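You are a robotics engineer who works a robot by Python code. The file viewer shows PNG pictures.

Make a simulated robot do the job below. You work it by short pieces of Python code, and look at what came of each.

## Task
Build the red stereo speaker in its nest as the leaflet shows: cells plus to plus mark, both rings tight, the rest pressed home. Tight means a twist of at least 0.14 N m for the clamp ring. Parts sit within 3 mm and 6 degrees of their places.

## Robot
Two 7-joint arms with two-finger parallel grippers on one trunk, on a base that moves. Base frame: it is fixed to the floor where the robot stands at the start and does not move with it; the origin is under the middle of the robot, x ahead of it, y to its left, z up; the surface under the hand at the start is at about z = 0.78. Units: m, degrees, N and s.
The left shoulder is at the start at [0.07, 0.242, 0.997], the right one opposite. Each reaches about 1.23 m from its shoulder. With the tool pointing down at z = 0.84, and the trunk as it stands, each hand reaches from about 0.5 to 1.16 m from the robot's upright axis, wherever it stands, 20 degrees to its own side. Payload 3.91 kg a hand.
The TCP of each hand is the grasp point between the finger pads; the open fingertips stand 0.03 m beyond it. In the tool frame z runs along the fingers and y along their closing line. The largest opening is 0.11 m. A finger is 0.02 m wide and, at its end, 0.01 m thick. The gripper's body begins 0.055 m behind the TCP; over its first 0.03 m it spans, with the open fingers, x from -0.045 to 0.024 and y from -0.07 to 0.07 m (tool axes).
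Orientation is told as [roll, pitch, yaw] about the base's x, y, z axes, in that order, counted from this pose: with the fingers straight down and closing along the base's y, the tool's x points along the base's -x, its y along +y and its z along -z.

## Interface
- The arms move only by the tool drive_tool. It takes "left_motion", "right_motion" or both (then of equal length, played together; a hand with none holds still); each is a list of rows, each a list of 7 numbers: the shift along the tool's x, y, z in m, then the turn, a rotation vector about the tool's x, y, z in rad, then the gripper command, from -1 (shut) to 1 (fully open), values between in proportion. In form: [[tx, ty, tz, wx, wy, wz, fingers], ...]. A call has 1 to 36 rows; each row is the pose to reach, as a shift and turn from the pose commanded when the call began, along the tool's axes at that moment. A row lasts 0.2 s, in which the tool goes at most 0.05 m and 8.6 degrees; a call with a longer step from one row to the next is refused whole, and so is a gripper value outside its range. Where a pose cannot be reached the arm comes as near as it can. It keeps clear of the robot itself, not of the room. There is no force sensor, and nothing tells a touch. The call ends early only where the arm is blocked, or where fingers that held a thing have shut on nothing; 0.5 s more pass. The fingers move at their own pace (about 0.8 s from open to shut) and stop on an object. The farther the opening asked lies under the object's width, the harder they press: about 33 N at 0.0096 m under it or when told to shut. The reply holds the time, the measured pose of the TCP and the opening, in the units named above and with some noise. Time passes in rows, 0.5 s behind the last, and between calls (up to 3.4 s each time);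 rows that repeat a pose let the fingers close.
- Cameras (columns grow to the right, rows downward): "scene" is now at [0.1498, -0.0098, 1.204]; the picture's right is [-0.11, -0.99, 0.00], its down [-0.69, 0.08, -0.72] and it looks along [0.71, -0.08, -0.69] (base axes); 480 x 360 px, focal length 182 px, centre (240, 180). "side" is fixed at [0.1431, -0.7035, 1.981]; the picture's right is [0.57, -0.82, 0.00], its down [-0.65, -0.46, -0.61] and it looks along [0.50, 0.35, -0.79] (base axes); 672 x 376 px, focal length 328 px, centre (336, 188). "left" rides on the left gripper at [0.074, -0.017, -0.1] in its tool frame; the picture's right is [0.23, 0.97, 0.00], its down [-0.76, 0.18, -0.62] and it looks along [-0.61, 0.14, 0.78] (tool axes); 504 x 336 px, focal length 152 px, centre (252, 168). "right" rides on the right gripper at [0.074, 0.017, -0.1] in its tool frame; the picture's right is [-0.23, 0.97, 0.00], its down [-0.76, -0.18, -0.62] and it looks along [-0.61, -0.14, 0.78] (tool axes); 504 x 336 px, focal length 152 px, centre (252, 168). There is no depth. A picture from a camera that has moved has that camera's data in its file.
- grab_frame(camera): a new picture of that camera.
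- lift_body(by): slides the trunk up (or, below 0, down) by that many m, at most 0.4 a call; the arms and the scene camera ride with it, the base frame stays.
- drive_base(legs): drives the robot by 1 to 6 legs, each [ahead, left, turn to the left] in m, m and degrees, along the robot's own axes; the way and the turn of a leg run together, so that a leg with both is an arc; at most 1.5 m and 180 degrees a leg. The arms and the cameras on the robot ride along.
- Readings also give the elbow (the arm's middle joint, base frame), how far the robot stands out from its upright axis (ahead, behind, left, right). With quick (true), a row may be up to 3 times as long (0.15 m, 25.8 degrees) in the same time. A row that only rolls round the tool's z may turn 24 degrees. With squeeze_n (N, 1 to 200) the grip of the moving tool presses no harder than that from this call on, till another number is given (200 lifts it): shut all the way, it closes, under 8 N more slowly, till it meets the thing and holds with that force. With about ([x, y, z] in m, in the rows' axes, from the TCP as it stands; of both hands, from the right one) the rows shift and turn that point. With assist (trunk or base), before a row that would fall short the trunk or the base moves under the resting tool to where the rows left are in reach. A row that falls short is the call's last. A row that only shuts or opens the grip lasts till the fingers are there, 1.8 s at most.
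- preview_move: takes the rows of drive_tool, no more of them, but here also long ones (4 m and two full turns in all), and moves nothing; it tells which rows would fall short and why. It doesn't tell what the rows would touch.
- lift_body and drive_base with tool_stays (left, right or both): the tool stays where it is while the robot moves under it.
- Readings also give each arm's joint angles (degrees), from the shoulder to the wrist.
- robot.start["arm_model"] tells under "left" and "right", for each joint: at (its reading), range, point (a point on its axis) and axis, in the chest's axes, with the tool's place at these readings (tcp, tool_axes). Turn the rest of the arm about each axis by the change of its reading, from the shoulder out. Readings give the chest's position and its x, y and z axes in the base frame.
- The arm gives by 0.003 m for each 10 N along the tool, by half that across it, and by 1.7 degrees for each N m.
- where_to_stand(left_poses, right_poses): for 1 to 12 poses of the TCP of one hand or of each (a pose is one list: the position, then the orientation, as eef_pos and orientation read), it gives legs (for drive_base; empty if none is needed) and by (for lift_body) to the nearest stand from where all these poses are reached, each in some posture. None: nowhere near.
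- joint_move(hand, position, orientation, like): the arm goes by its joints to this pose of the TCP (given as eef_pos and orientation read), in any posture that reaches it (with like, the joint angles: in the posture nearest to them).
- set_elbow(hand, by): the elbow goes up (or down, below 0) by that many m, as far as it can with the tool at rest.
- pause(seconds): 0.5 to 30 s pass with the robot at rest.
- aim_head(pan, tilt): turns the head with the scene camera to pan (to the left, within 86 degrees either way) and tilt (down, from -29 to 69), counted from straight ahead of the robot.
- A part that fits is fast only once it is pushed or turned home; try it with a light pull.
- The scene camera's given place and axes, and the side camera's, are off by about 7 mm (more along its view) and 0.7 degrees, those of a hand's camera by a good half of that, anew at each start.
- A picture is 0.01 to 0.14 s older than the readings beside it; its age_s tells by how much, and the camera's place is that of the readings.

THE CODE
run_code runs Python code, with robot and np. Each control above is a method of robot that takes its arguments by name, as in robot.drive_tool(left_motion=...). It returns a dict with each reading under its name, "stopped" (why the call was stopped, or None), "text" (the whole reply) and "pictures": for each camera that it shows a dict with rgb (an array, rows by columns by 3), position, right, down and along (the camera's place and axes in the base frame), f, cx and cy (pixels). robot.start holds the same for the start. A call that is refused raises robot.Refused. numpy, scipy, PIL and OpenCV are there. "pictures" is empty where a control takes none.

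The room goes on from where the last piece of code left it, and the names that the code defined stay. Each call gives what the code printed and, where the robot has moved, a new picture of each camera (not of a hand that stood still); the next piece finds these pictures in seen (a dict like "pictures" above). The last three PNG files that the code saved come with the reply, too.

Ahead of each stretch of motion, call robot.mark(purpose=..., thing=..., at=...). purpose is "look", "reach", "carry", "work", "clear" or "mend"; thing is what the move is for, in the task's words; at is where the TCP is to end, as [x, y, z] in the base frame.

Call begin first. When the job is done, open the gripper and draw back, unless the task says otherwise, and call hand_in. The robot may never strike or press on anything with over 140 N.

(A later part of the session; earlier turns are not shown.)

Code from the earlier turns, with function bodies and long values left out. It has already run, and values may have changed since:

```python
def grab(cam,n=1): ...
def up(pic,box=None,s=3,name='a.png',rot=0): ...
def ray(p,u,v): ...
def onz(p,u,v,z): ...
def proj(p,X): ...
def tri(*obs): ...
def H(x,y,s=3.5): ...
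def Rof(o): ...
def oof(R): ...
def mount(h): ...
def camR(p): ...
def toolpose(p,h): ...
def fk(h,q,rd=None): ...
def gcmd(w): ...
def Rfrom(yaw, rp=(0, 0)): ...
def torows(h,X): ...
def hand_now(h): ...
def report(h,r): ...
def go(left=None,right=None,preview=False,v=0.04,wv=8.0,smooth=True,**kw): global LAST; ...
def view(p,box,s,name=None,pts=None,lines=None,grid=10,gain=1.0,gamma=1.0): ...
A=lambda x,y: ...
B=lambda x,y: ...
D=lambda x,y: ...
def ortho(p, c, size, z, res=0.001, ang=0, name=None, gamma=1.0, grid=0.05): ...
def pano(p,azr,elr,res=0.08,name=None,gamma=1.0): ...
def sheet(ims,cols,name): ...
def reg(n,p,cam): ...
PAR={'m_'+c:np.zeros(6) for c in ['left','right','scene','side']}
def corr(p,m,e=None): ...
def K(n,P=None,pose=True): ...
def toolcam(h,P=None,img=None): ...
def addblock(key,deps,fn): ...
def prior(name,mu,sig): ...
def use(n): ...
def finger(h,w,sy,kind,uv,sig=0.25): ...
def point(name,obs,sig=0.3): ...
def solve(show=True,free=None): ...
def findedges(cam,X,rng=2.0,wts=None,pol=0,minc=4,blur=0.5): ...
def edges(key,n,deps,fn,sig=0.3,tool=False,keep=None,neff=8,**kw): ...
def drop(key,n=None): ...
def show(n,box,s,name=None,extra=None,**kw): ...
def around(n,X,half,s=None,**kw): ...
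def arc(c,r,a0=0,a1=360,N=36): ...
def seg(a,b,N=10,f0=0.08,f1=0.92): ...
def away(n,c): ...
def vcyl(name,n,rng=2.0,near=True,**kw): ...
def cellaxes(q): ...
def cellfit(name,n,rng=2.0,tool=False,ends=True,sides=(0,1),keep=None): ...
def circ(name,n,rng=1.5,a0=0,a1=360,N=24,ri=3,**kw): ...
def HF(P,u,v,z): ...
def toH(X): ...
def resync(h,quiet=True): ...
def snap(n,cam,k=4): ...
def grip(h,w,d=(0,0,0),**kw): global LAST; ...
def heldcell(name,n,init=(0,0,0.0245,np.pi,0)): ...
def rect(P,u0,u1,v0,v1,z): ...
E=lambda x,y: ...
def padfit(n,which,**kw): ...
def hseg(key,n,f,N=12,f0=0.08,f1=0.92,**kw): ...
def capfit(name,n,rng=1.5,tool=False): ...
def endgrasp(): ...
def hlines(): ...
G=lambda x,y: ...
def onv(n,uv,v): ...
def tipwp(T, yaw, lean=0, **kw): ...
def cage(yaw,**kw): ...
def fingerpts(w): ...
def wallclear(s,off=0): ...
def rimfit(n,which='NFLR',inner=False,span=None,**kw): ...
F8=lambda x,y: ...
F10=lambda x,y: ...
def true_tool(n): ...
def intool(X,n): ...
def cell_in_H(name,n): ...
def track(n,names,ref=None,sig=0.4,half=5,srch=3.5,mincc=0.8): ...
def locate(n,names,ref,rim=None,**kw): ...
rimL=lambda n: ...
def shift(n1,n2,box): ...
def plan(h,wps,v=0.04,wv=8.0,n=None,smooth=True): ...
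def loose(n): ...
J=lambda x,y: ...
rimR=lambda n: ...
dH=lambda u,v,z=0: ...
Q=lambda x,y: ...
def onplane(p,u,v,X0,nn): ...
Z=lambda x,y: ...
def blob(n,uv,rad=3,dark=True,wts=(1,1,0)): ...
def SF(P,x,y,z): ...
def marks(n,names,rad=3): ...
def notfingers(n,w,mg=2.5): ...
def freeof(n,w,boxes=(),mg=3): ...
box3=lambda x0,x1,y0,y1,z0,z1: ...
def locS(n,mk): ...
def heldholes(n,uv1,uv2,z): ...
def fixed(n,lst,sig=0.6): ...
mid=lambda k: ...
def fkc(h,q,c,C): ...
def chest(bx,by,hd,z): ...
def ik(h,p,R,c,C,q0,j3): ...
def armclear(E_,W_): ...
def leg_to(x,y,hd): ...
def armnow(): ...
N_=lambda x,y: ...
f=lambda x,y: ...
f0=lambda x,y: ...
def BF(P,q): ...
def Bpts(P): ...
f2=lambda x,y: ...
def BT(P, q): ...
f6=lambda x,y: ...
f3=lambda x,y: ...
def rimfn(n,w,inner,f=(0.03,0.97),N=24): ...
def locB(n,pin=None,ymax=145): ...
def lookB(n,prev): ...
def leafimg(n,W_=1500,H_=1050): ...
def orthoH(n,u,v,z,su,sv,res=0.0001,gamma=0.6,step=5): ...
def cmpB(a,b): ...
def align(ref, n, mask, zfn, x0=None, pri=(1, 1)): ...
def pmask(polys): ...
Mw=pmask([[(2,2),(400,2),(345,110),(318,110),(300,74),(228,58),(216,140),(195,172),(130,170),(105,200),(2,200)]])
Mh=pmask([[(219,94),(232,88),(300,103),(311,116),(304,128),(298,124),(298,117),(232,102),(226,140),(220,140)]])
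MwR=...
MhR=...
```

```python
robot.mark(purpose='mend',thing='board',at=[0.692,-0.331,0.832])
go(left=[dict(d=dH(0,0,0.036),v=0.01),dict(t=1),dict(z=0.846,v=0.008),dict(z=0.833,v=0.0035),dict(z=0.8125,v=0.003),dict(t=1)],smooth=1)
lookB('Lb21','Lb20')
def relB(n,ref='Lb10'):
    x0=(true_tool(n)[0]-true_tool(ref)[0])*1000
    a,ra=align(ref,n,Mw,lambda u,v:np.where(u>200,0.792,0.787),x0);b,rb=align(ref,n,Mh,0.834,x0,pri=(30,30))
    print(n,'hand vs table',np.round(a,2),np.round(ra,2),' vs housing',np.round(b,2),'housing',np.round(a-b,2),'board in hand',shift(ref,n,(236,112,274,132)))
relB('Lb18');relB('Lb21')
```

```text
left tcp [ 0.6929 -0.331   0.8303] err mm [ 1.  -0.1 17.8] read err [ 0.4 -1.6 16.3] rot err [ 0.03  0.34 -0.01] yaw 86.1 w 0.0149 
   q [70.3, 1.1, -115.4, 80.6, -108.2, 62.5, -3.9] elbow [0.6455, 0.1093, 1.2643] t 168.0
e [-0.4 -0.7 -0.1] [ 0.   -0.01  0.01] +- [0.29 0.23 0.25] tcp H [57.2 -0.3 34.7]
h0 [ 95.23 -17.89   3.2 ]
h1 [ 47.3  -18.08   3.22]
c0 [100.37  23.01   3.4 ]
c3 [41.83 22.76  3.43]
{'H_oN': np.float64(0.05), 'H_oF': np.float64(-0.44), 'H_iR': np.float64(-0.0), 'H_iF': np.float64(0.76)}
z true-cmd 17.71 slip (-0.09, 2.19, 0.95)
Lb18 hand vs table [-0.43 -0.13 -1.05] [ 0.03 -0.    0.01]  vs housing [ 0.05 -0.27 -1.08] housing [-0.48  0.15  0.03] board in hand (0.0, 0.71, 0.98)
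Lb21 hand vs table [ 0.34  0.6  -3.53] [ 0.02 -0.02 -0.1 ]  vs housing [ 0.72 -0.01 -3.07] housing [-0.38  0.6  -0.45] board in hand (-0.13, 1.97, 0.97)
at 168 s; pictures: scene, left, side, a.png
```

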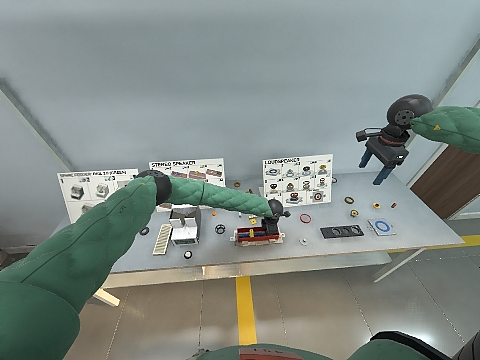

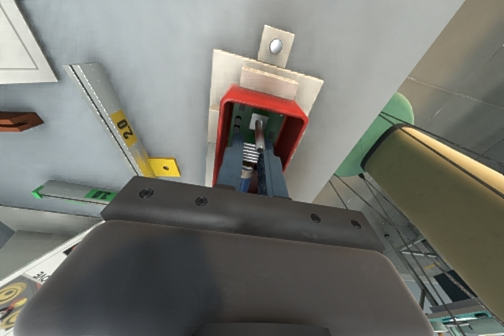

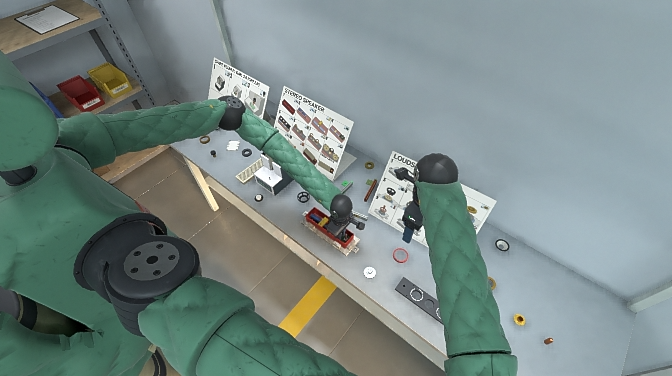

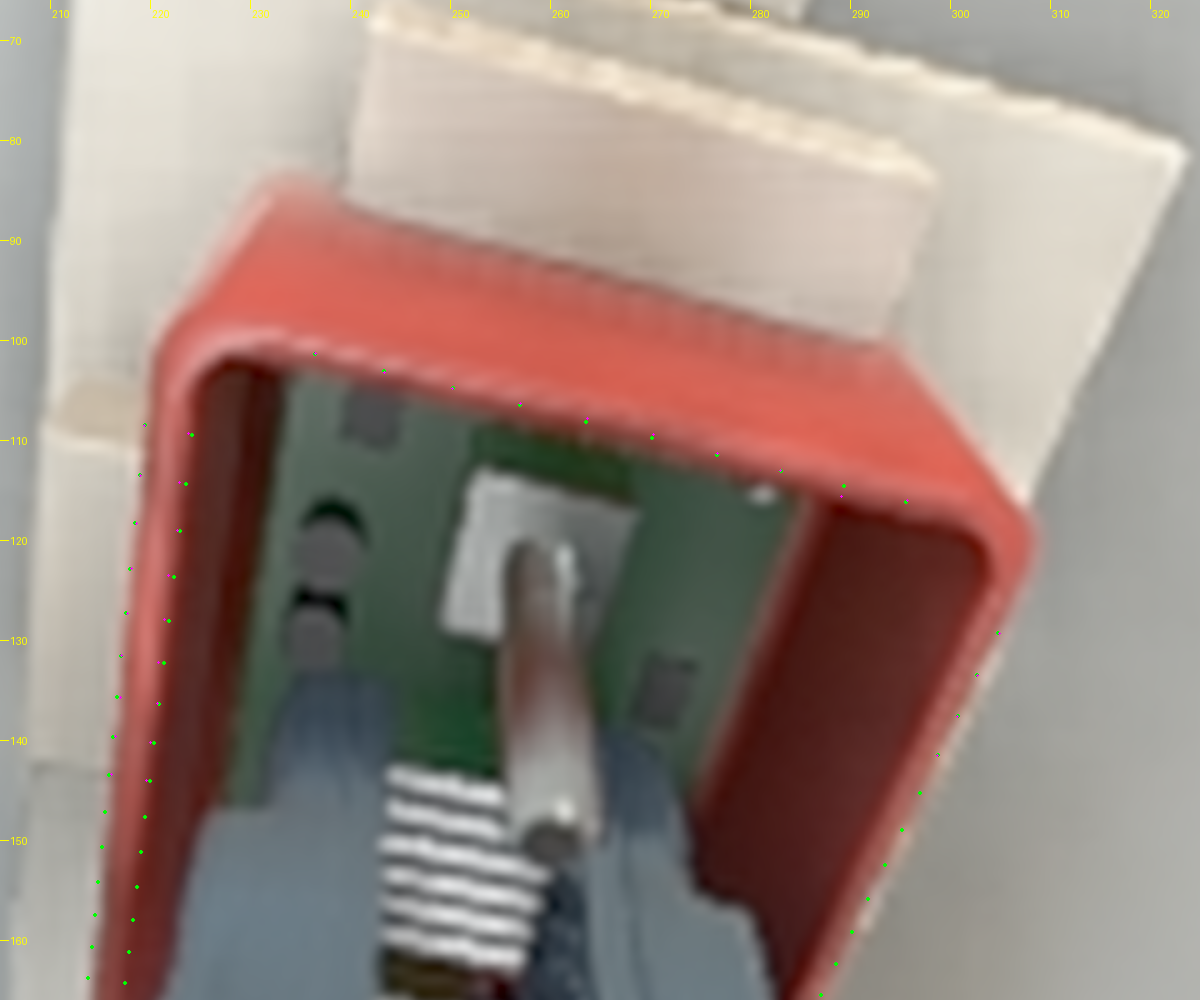

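```python
robot.mark(purpose='work',thing='board',at=[0.692,-0.331,0.831])
go(left=[dict(d=dH(0.0008,0.0004,0),z=0.828,v=0.005),dict(z=0.8315,v=0.0009)],smooth=1)
lookB('Lb22','Lb21');relB('Lb22');relB('Lb22','Lb21')
```

```text
left tcp [ 0.6929 -0.3313  0.8315] err mm [ 0.6  0.5 -0. ] read err [ 1.5 -0.6  0.4] rot err [-0.16  0.21 -0.07] yaw 86.1 w 0.0151 
   q [70.7, 1.6, -115.4, 81.9, -108.9, 62.4, -2.9] elbow [0.6519, 0.1155, 1.2654] t 170.0
e [-0.1  0.1  0.3] [ 0.01 -0.02  0.13] +- [0.3  0.23 0.24] tcp H [56.8 -0.2 36.3]
h0 [ 94.85 -17.66   4.85]
h1 [ 46.93 -17.91   4.73]
c0 [99.94 23.24  5.17]
c3 [41.4  22.93  5.02]
{'H_oN': np.float64(0.04), 'H_oF': np.float64(-0.52), 'H_iR': np.float64(-0.01), 'H_iF': np.float64(0.88)}
z true-cmd 0.3 slip (0.02, 2.1, 0.96)
Lb22 hand vs table [ 0.04  0.85 -1.39] [-0.09 -0.13 -0.03]  vs housing [ 0.07  0.11 -1.81] housing [-0.04  0.74  0.43] board in hand (-0.05, 1.94, 0.97)
Lb22 hand vs table [-0.29  0.16  1.82] [-0.1  -0.24  0.04]  vs housing [-0.55  0.12  1.54] housing [0.27 0.04 0.28] board in hand (0.08, -0.01, 0.99)
at 170 s; pictures: scene, side, a.png
```

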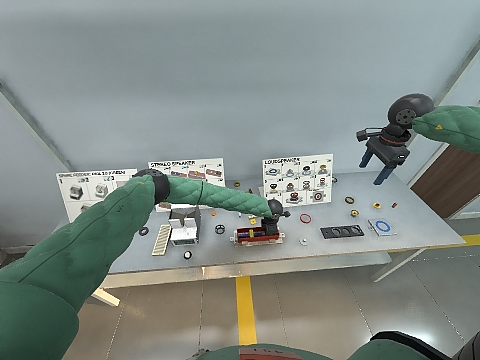

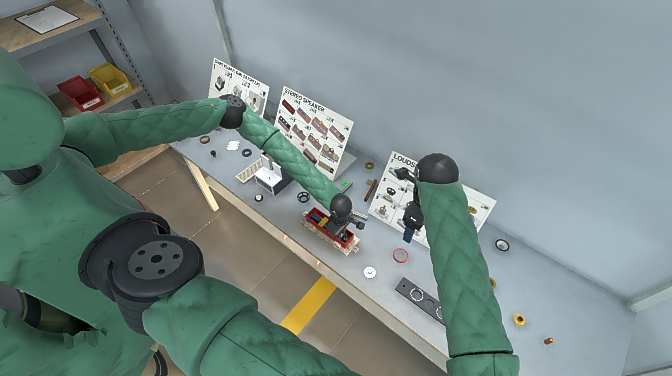

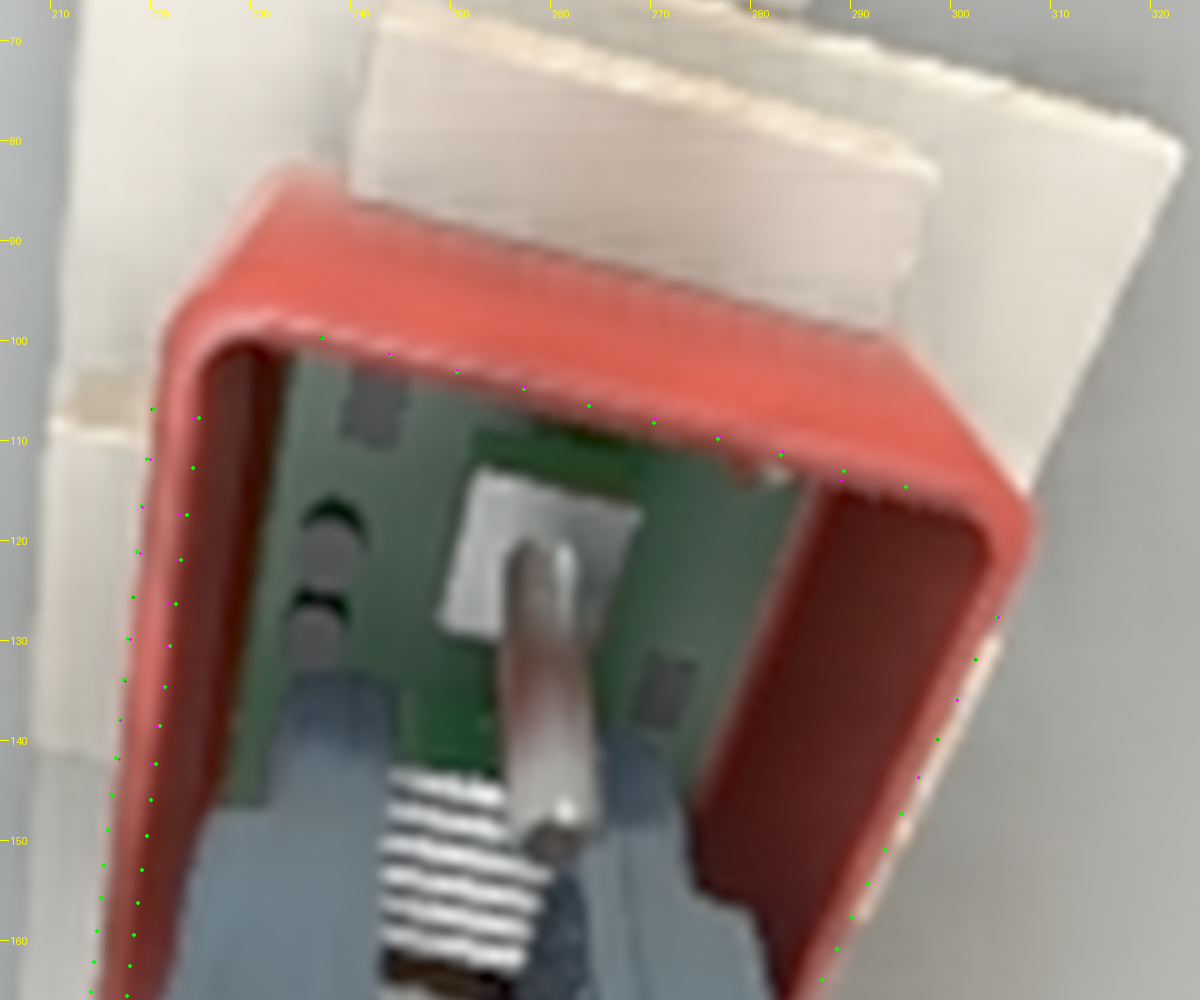

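```python
a=leafimg('r0',2400,1680).crop((1300,160,2400,1080));b=leafimg('l0',2400,1680).crop((1100,160,2200,1080))
sheet([a.resize((950,795)),b.resize((950,795))],2,'a.png')
a=leafimg('r1',3600,2520).crop((2550,240,3600,960));a.save('b.png')
view(K('Rb5'),np.array([320,0,500,110]),9,'c.png')
```

```text
at 170 s; pictures: a.png, b.png, c.png
```

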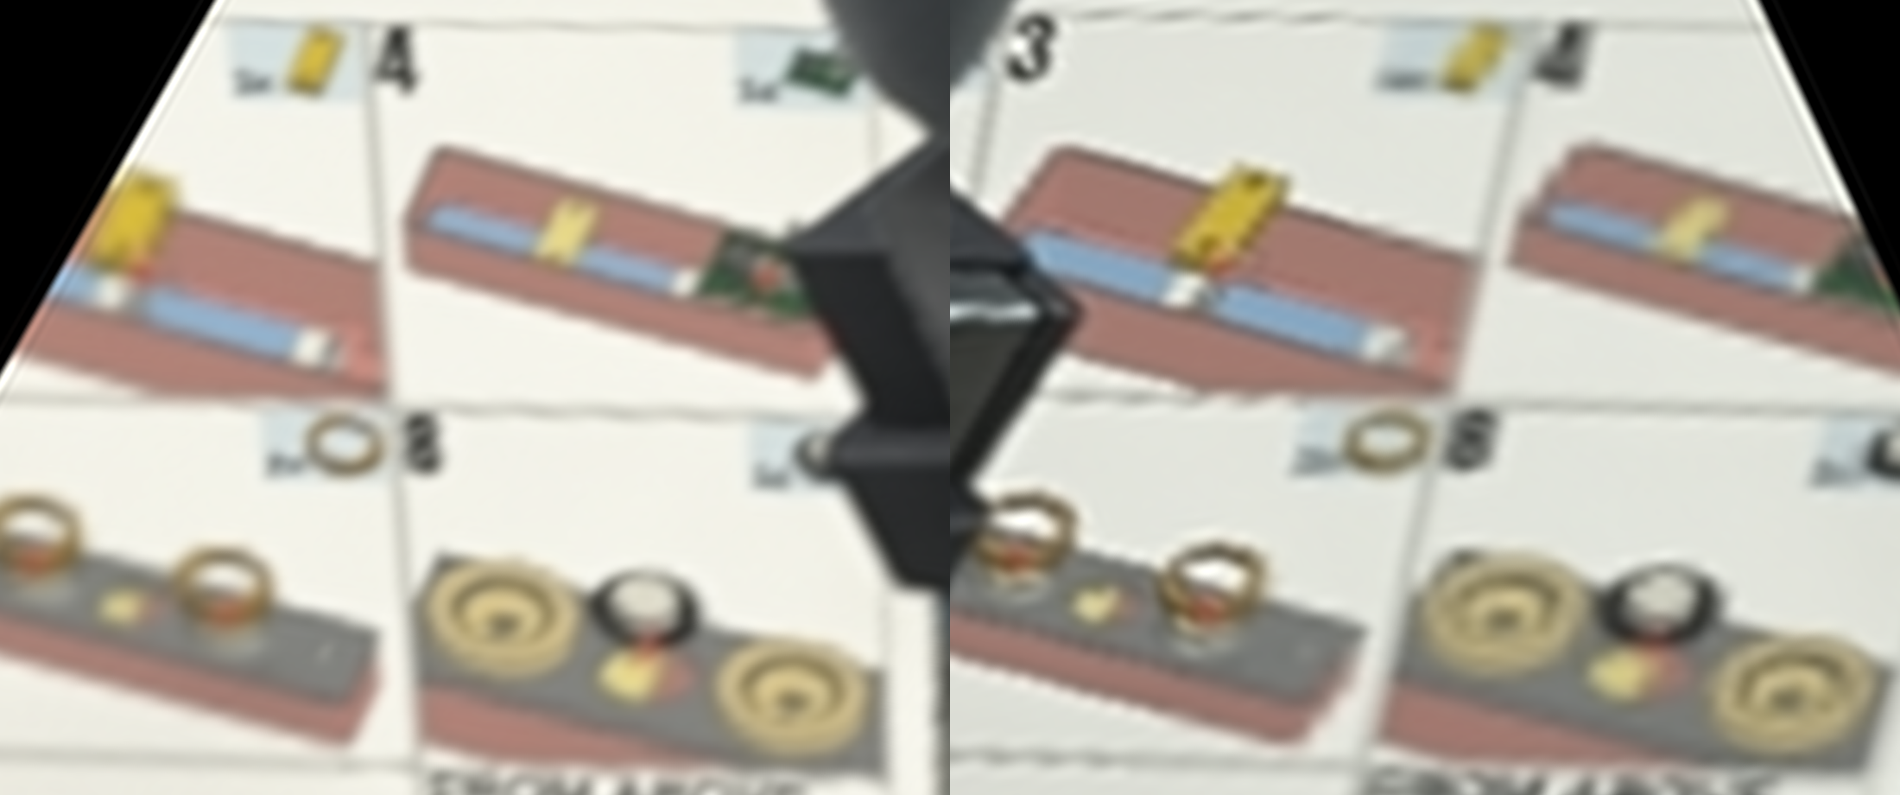

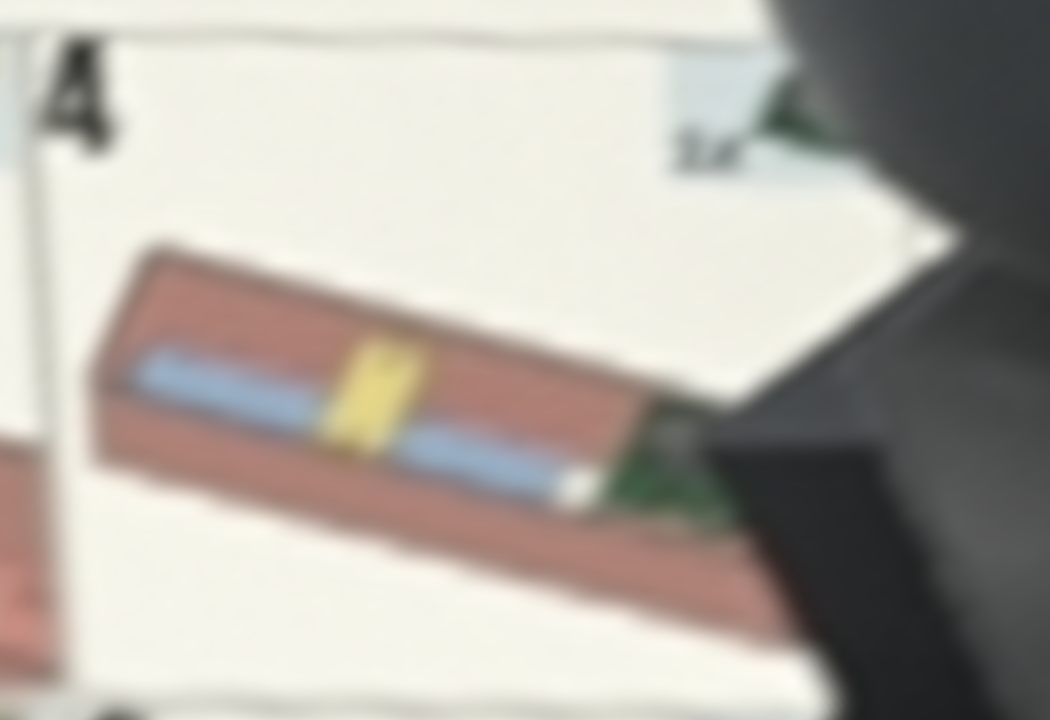

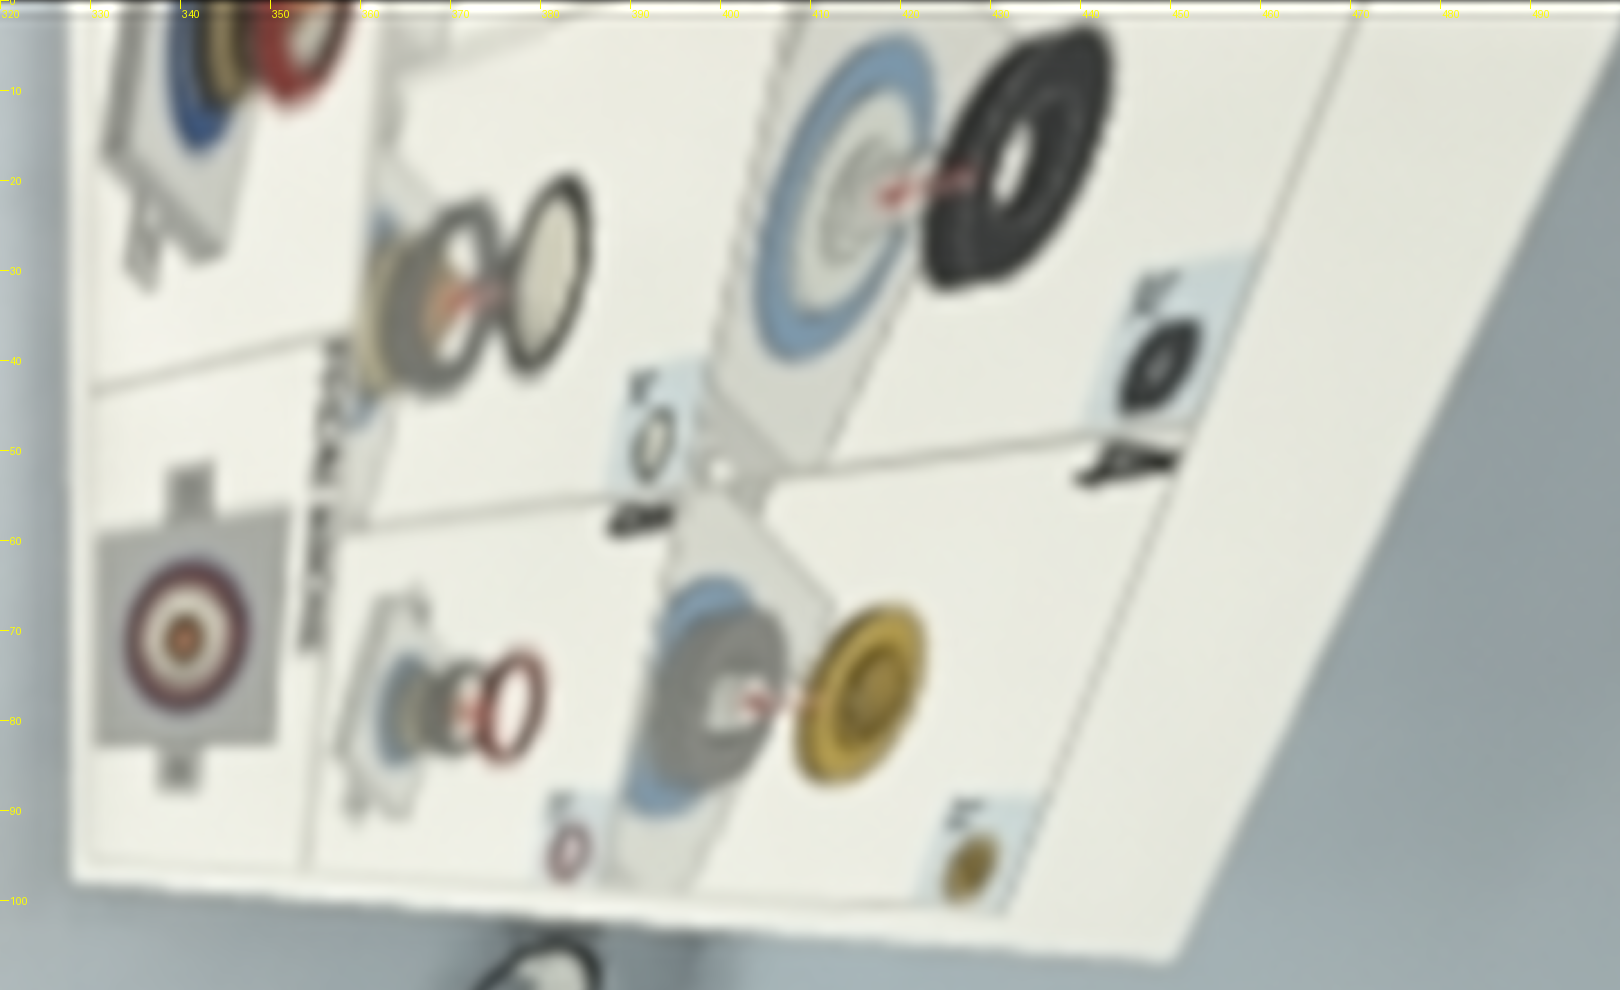

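```python
PAR['Bt'][2]-=0.002
robot.mark(purpose='mend',thing='board',at=[0.692,-0.331,0.831])
go(left=[dict(d=dH(-0.0006,-0.0006,0.027),v=0.01),dict(t=1),dict(z=0.843,v=0.008),dict(z=0.8305,v=0.0035),dict(z=0.8195,v=0.003),dict(t=2),dict(z=0.827,v=0.004)],smooth=1)
lookB('Lb23','Lb22');relB('Lb23');relB('Lb23','Lb21')
go(left=[dict(w=0.021,t=1),dict(t=1),dict(z=0.8313,v=0.003)],smooth=0.01)
lookB('Lb24','Lb23');relB('Lb24');relB('Lb24','Lb23')
```

```text
left tcp [ 0.6934 -0.3318  0.8303] err mm [ 1.7 -0.7  3.3] read err [ 1.2 -2.1  3.5] rot err [ 0.02  0.37 -0.2 ] yaw 86.1 w 0.015 
   q [70.4, 1.5, -115.2, 81.4, -108.6, 62.8, -3.5] elbow [0.6497, 0.111, 1.2606] t 173.9
e [-0.6  0.4  0.1] [ 0.   -0.   -0.04] +- [0.29 0.23 0.23] tcp H [56.9  0.1 34.9]
h0 [ 94.83 -17.75   5.39]
h1 [ 46.9  -17.75   5.4 ]
c0 [100.14  23.12   5.57]
c3 [41.6  23.12  5.59]
{'H_oN': np.float64(0.05), 'H_oF': np.float64(-0.5), 'H_iR': np.float64(0.0), 'H_iF': np.float64(0.89)}
z true-cmd 3.39 slip (-0.0, 2.22, 0.94)
Lb23 hand vs table [ 0.27  0.89 -3.29] [ 0.    0.06 -0.14]  vs housing [ 0.42  0.21 -3.07] housing [-0.15  0.68 -0.23] board in hand (-0.05, 2.02, 0.96)
Lb23 hand vs table [-0.08  0.29  0.23] [ 0.02  0.06 -0.07]  vs housing [-0.24  0.22  0.28] housing [ 0.16  0.07 -0.05] board in hand (0.07, 0.06, 0.99)
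left tcp [ 0.6927 -0.3306  0.8307] err mm [ 1.   0.5 -0.6] read err [ 0.7 -0.8 -2.2] rot err [ 0.12  0.28 -0.03] yaw 86.1 w 0.021 
   q [70.5, 1.6, -115.2, 81.8, -108.9, 62.8, -3.0] elbow [0.6499, 0.114, 1.262] t 175.3
e [-0.5 -0.6  0.2] [ 0.   -0.01  0.18] +- [0.29 0.23 0.23] tcp H [56.7 -0.8 35.4]
h0 [ 94.71 -18.29   5.77]
h1 [ 46.79 -18.61   5.88]
c0 [99.74 22.62  6.  ]
c3 [41.21 22.22  6.13]
{'H_oN': np.float64(0.04), 'H_oF': np.float64(-0.51), 'H_iR': np.float64(-0.01), 'H_iF': np.float64(0.88)}
z true-cmd -0.43 slip (-0.28, 1.53, 0.96)
Lb24 hand vs table [-0.19  0.23 -2.55] [ 0.11 -0.03 -0.04]  vs housing [-0.04 -0.45 -3.1 ] housing [-0.15  0.68  0.55] board in hand (-0.37, 1.38, 0.97)
Lb24 hand vs table [-0.52 -0.72  0.42] [ 0.05 -0.18  0.09]  vs housing [-0.46 -0.7  -0.  ] housing [-0.07 -0.01  0.43] board in hand (-0.29, -0.68, 0.96)
at 175 s; pictures: scene, left, side, a.png
```

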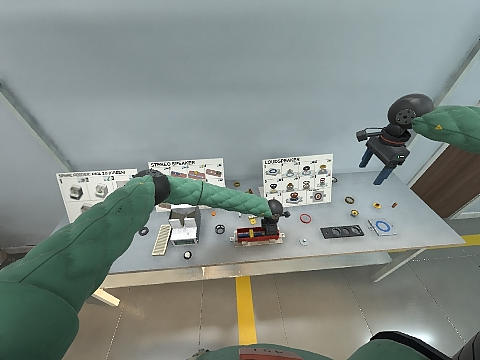

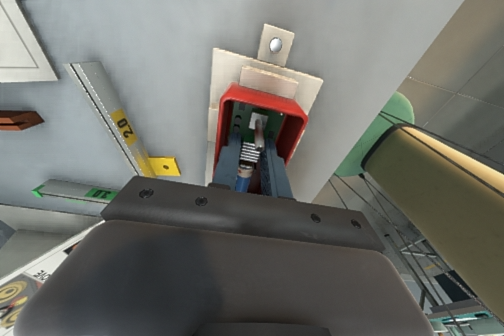

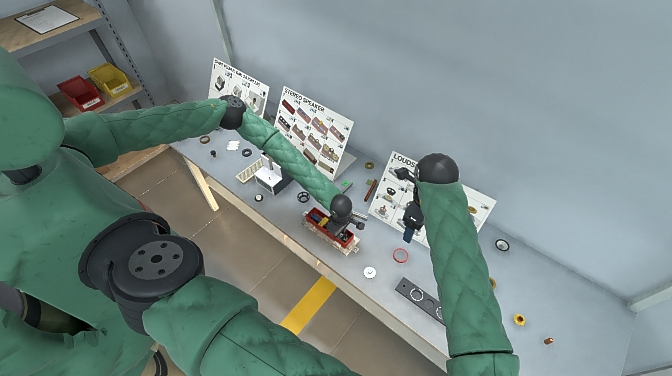

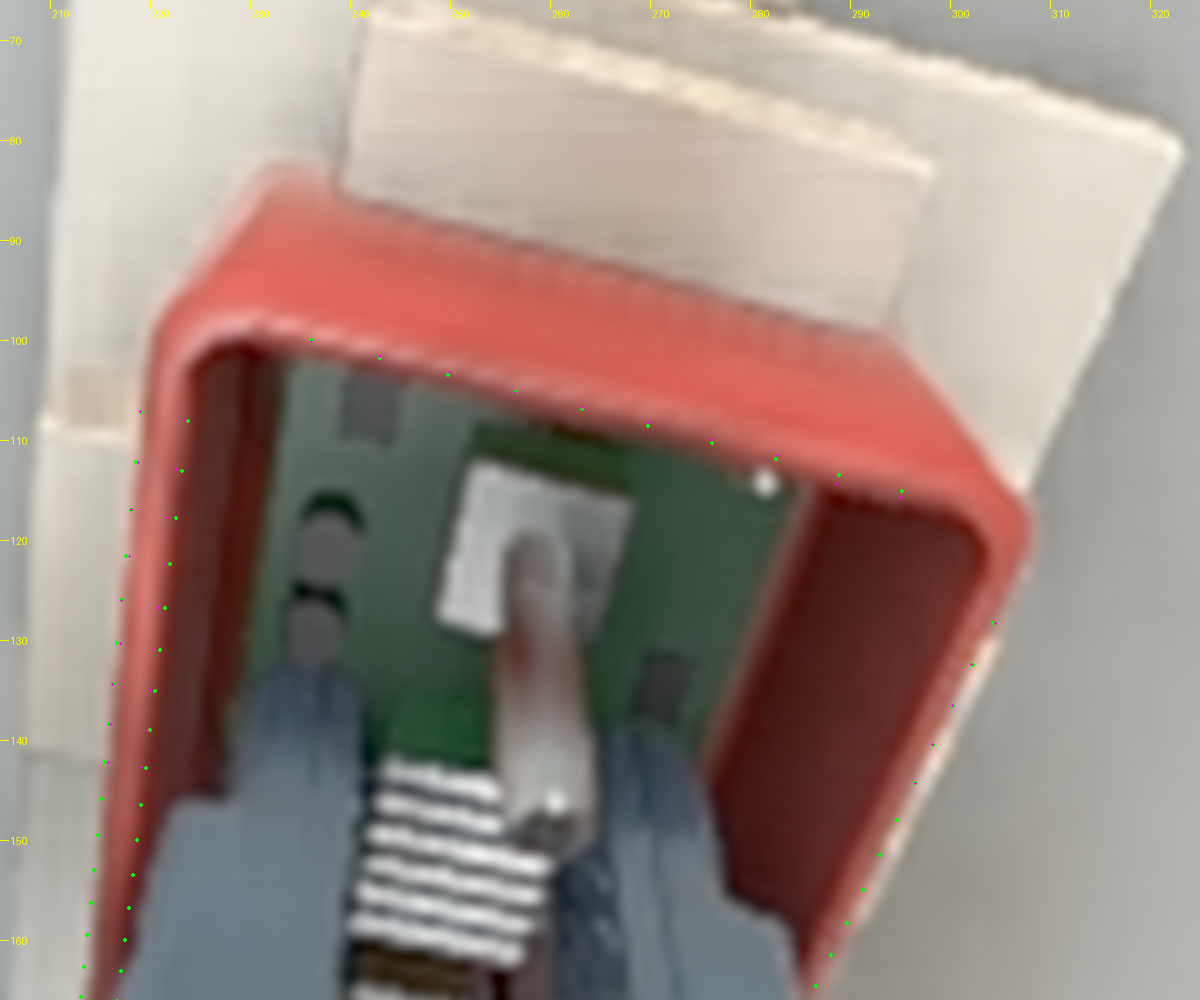

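```python
robot.mark(purpose='work',thing='board',at=[0.692,-0.331,0.833])
grip('left',0.0,dH(0,0.0003,0.0003),squeeze_n=2.5)
lookB('Lb25','Lb24');relB('Lb25','Lb24')
go(left=[dict(d=[0,0,0.002],v=0.0007)],smooth=1)
lookB('Lb26','Lb25');relB('Lb26','Lb25')
```

```text
left tcp [ 0.6925 -0.3307  0.832 ] err mm [0.4 0.4 0.4] read err [-0.1 -0.4  0.5] rot err [-0.02 -0.1  -0.07] yaw 86.1 w 0.0158 
   q [70.5, 1.7, -115.3, 82.0, -109.3, 62.7, -2.7] elbow [0.6484, 0.1167, 1.2643] t 176.8
e [-0.4 -0.5 -0.2] [ 0.   -0.02  0.21] +- [0.3  0.23 0.24] tcp H [56.8 -1.  36.3]
h0 [ 94.83 -18.33   6.67]
h1 [ 46.9  -18.65   6.68]
c0 [99.86 22.57  7.2 ]
c3 [41.32 22.18  7.21]
{'H_oN': np.float64(0.05), 'H_oF': np.float64(-0.49), 'H_iR': np.float64(-0.01), 'H_iF': np.float64(0.84)}
z true-cmd 0.22 slip (0.06, 1.19, 0.96)
Lb25 hand vs table [-0.3  -0.27  0.88] [-0.14 -0.35 -0.01]  vs housing [ 0.   -0.23  0.85] housing [-0.31 -0.04  0.02] board in hand (0.35, -0.34, 0.98)
left tcp [ 0.691  -0.3307  0.8342] err mm [-1.   0.5  0.6] read err [-0.7 -0.7 -0.9] rot err [ 0.01 -0.12 -0.1 ] yaw 86.1 w 0.0159 
   q [70.7, 1.8, -115.2, 82.4, -109.4, 62.8, -2.5] elbow [0.6529, 0.1139, 1.2639] t 178.0
e [ 0.5 -0.4 -0.3] [-0.   -0.01  0.09] +- [0.3  0.24 0.24] tcp H [56.7 -1.4 38.4]
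h0 [ 94.71 -18.76   8.75]
h1 [ 46.78 -18.96   8.78]
c0 [99.85 22.13  9.28]
c3 [41.31 21.89  9.32]
{'H_oN': np.float64(0.06), 'H_oF': np.float64(-0.47), 'H_iR': np.float64(-0.01), 'H_iF': np.float64(0.82)}
z true-cmd 0.31 slip (0.07, 1.12, 0.98)
Lb26 hand vs table [ 0.21 -0.57  2.29] [ 0.03 -0.07 -0.02]  vs housing [ 0.09 -0.41  2.49] housing [ 0.12 -0.16 -0.21] board in hand (0.01, -0.05, 0.99)
at 178 s; pictures: scene, left, side, a.png
```

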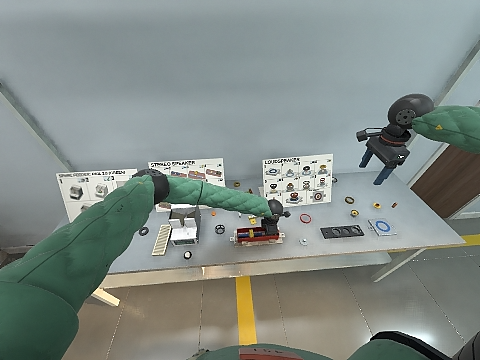

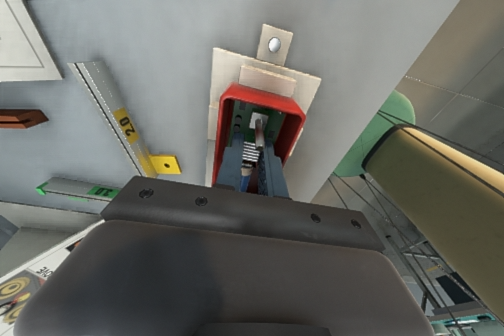

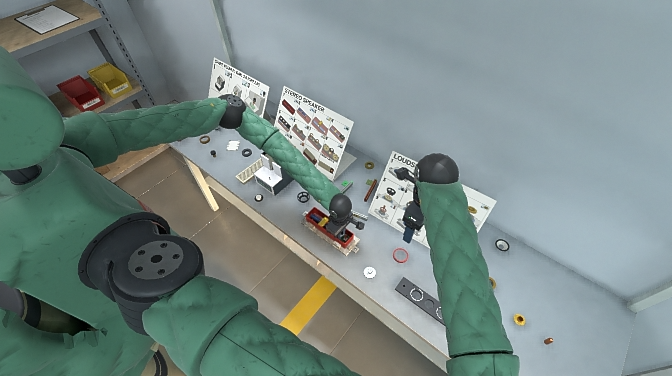

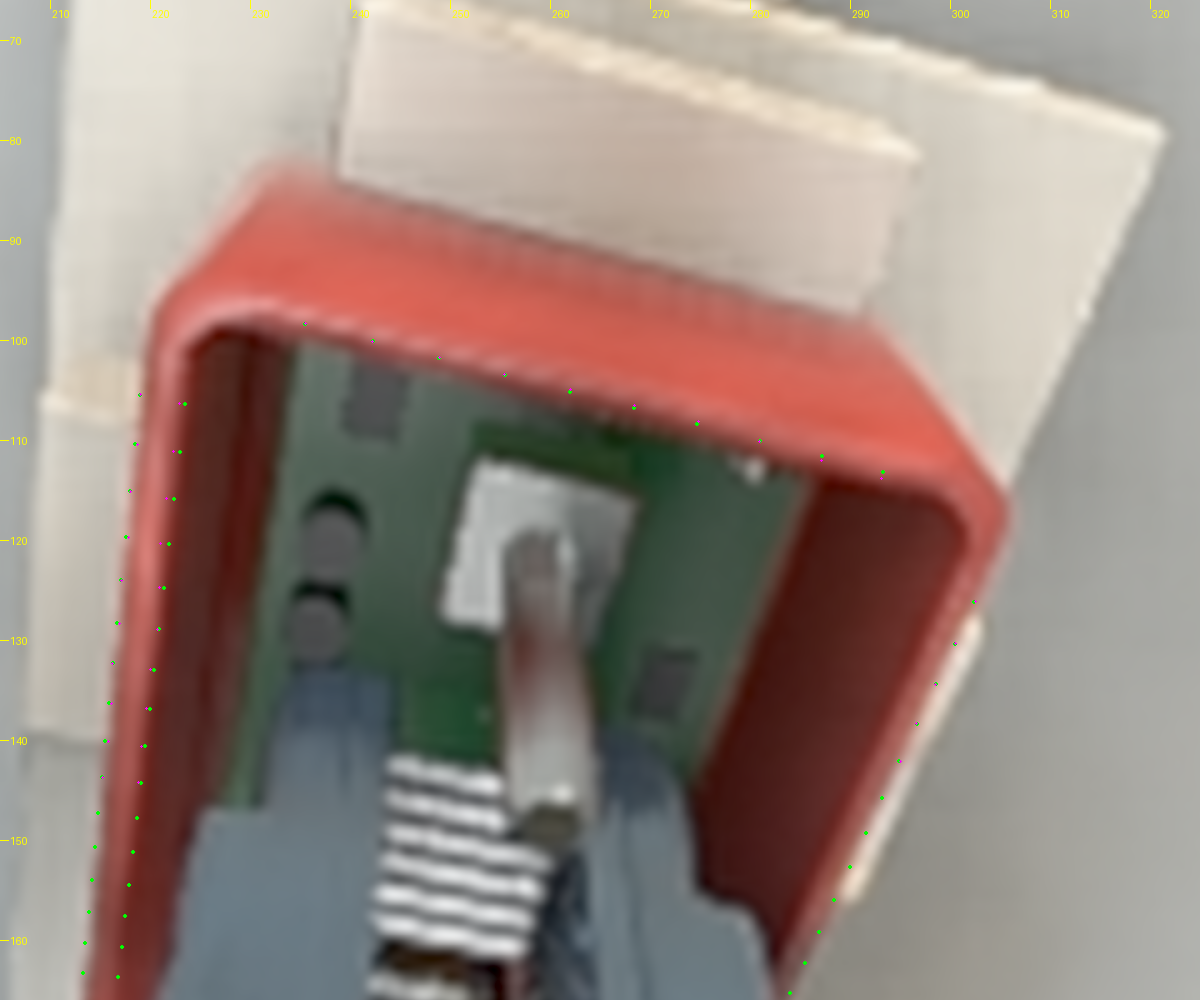

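```python
robot.mark(purpose='work',thing='board',at=[0.692,-0.331,0.830])
go(left=[dict(d=dH(0,0.0004,0),z=0.831,v=0.002),dict(z=0.8295,w=0.022,t=2),dict(z=0.820,v=0.003),dict(t=1)],smooth=1,squeeze_n=200)
lookB('Lb27','Lb26')
cB=np.array([0.654,-0.737,0.79]);ims=[]
for n in ('R2','R3','R4','R5','R18','Rb5'):
    print(n,np.round(proj(K(n),cB)),np.round(K(n)['position'],3))
sheet([view(K(n),np.array([0,0,504,336]),1.9,grid=20,gamma=0.7) for n in ('R2','R3','R4','R18')],2,'b.png')
```

```text
left tcp [ 0.6921 -0.3307  0.8289] err mm [-0.4  0.5  8.9] read err [ 1.  -0.1  9.2] rot err [ 0.23  0.43 -0.01] yaw 86.1 w 0.0205 
   q [70.6, 1.2, -115.7, 80.9, -108.1, 62.4, -3.5] elbow [0.651, 0.1071, 1.2681] t 180.1
e [ 0.6 -0.7  1.4] [ 0.01 -0.01  0.06] +- [0.29 0.23 0.25] tcp H [56.9 -0.2 34.9]
h0 [ 94.78 -17.83   5.24]
h1 [ 46.85 -18.08   5.43]
c0 [99.88 23.06  5.35]
c3 [41.34 22.77  5.58]
{'H_oN': np.float64(-0.01), 'H_oF': np.float64(-0.45), 'H_iR': np.float64(-0.01), 'H_iF': np.float64(0.74)}
z true-cmd 10.36 slip (0.14, 2.02, 0.96)
R2 [ 140. -194.] [ 0.802 -0.814  1.054]
R3 [ -1263. -13379.] [ 0.845 -0.809  0.957]
R4 [ 408. 1333.] [ 0.844 -0.807  0.912]
R5 [ 416. 1351.] [ 0.846 -0.806  0.913]
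R18 [243.  95.] [ 0.684 -0.686  1.04 ]
Rb5 [271. 106.] [ 0.642 -0.553  1.379]
at 180 s; pictures: scene, left, side, a.png, b.png
```

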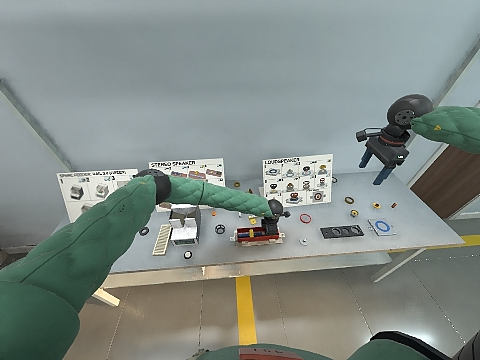

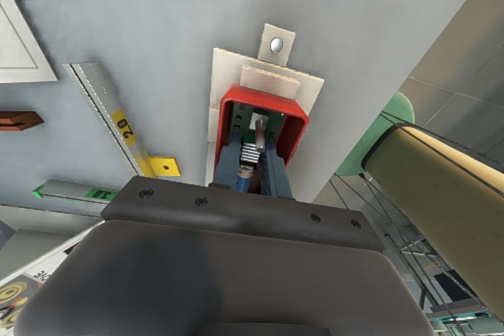

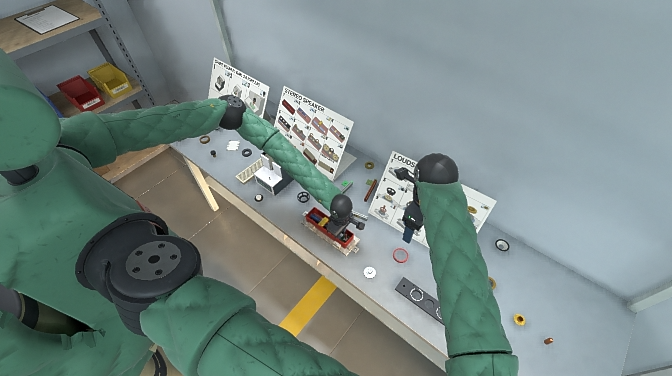

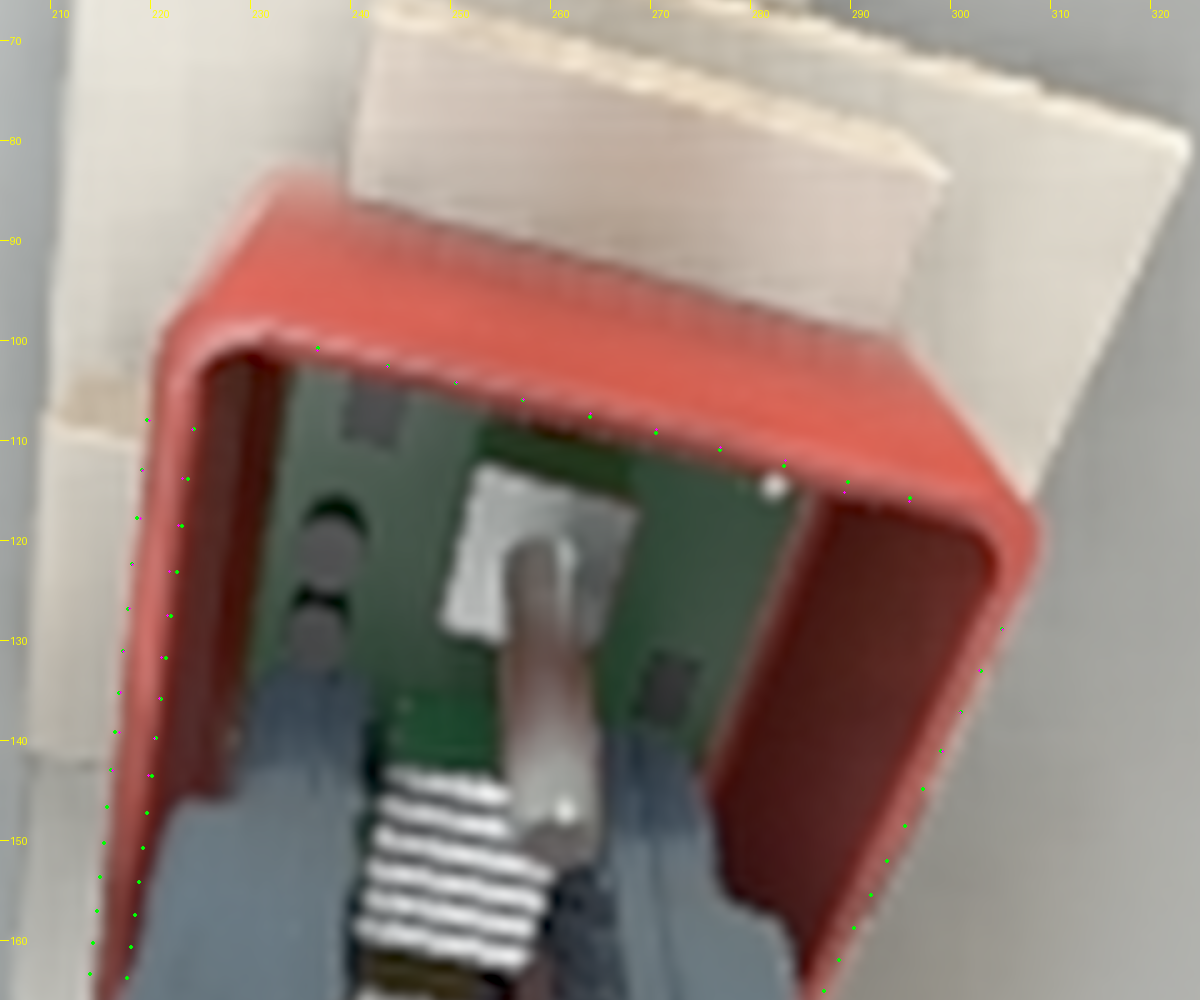

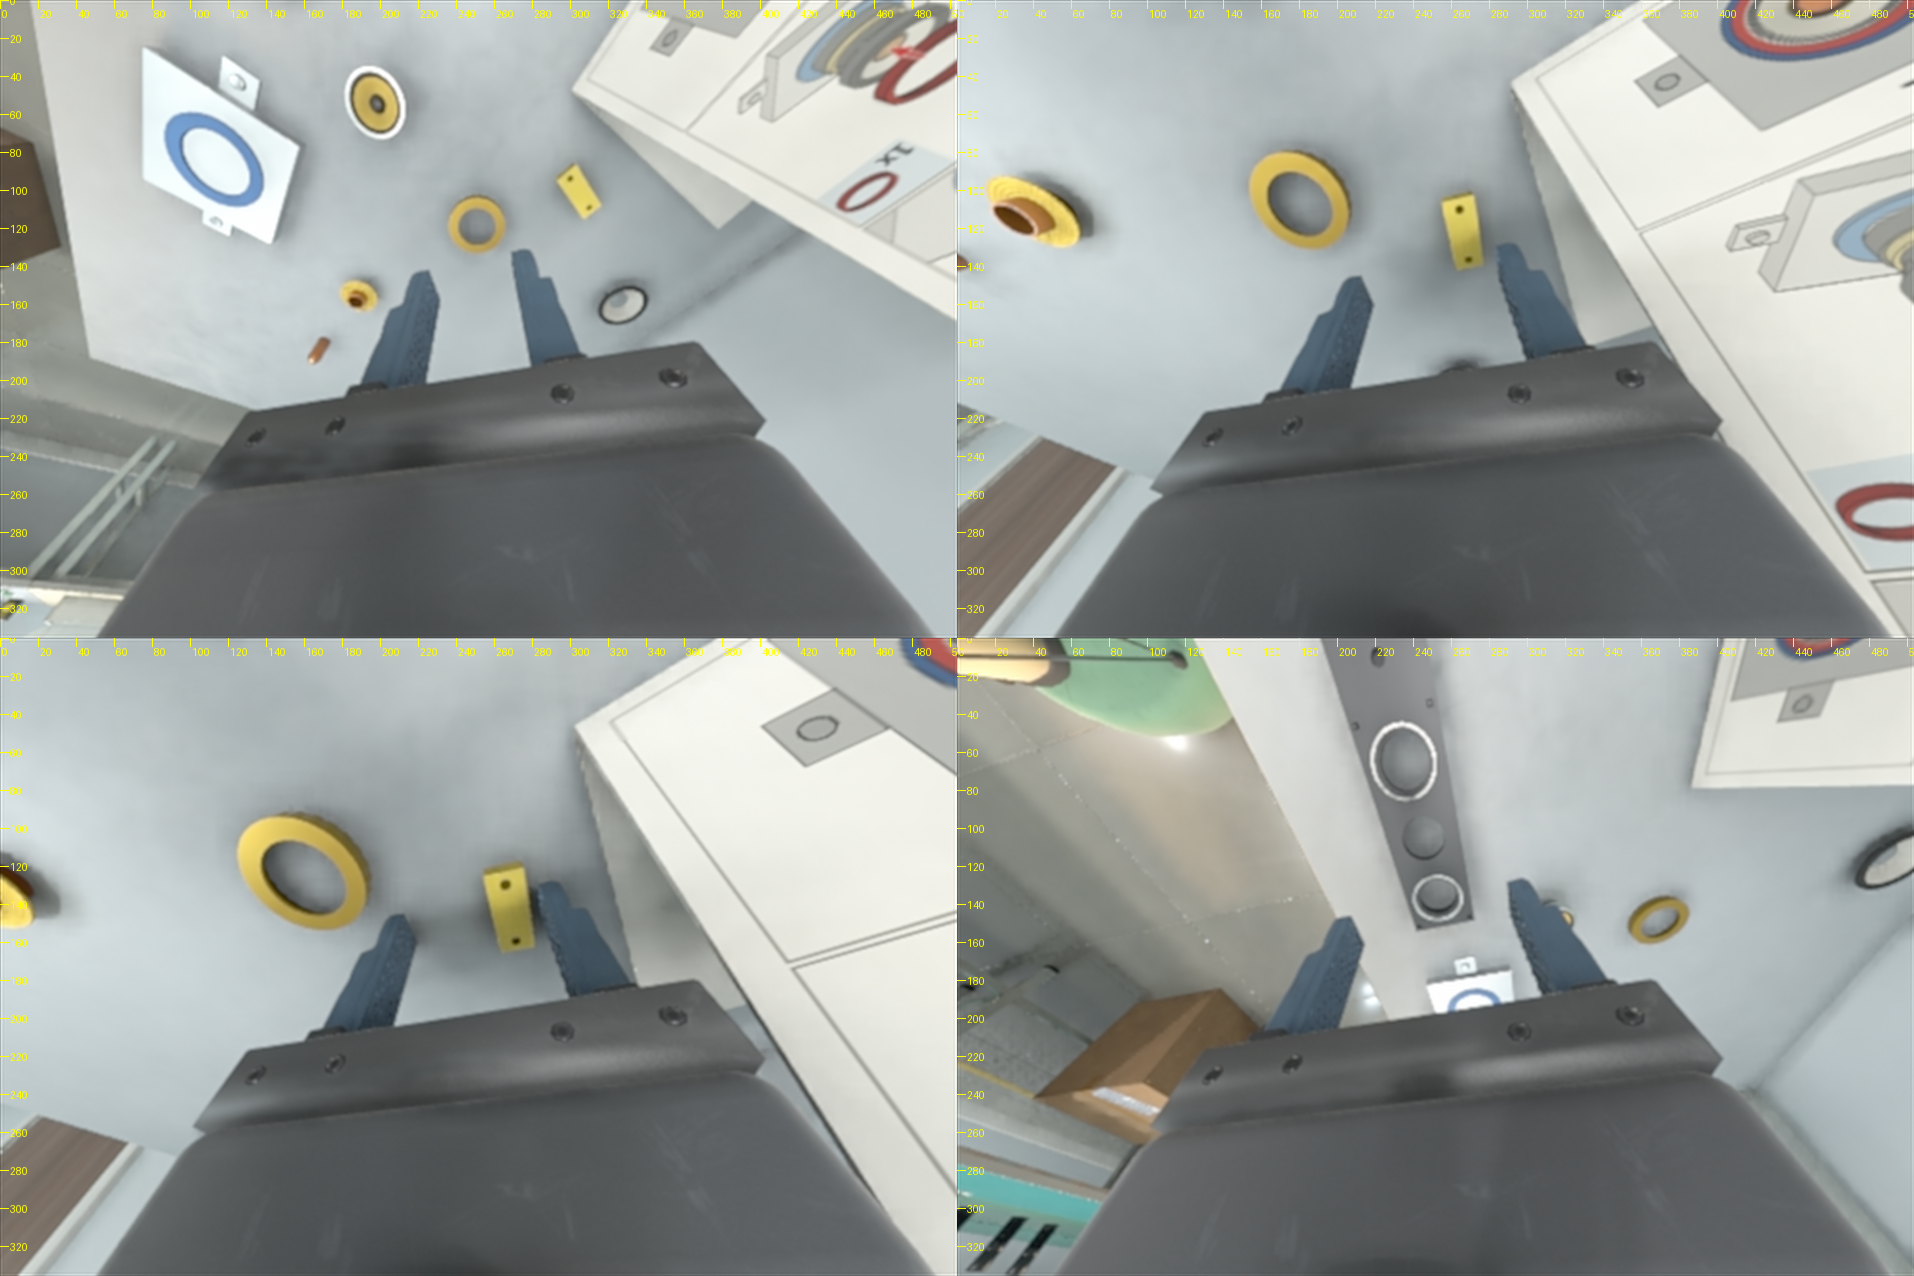

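```python
robot.mark(purpose='reach',thing='baffle',at=[0.654,-0.737,0.818])
go(left=[dict(z=0.875,v=0.012),dict(z=0.90,rp=(0,0),w=0.05,v=0.012)],right=[dict(p=[0.654,-0.737,0.90],yaw=-94,rp=(0,0),w=0.082)])
snap('Lb28','left',8);snap('Rf1','right',8)
view(K('Lb28'),np.array([190,50,330,200]),7,'a.png',gamma=0.7)
view(K('Rf1'),np.array([130,0,350,210]),5,'b.png',gamma=0.7)
```

```text
left tcp [ 0.6927 -0.3296  0.8988] err mm [ 0.3  1.5 -1.2] read err [ 1.7  0.8 -0.8] rot err [-0.14 -0.01 -0.02] yaw 86.1 w 0.0511 
   q [75.0, 3.5, -113.0, 87.8, -105.9, 65.8, -1.6] elbow [0.6656, 0.128, 1.3079] t 183.2
right tcp [ 0.655  -0.7359  0.9015] err mm [1.  1.1 1.5] read err [0.4 0.8 0.7] rot err [ 0.18 -0.05  0.35] yaw -94.0 w 0.081 
   q [52.0, 77.4, -86.0, 98.2, -104.7, 58.3, -62.9] elbow [0.2423, -0.8608, 1.3688] t 183.2
at 183 s; pictures: scene, right, left, side, a.png, b.png
```

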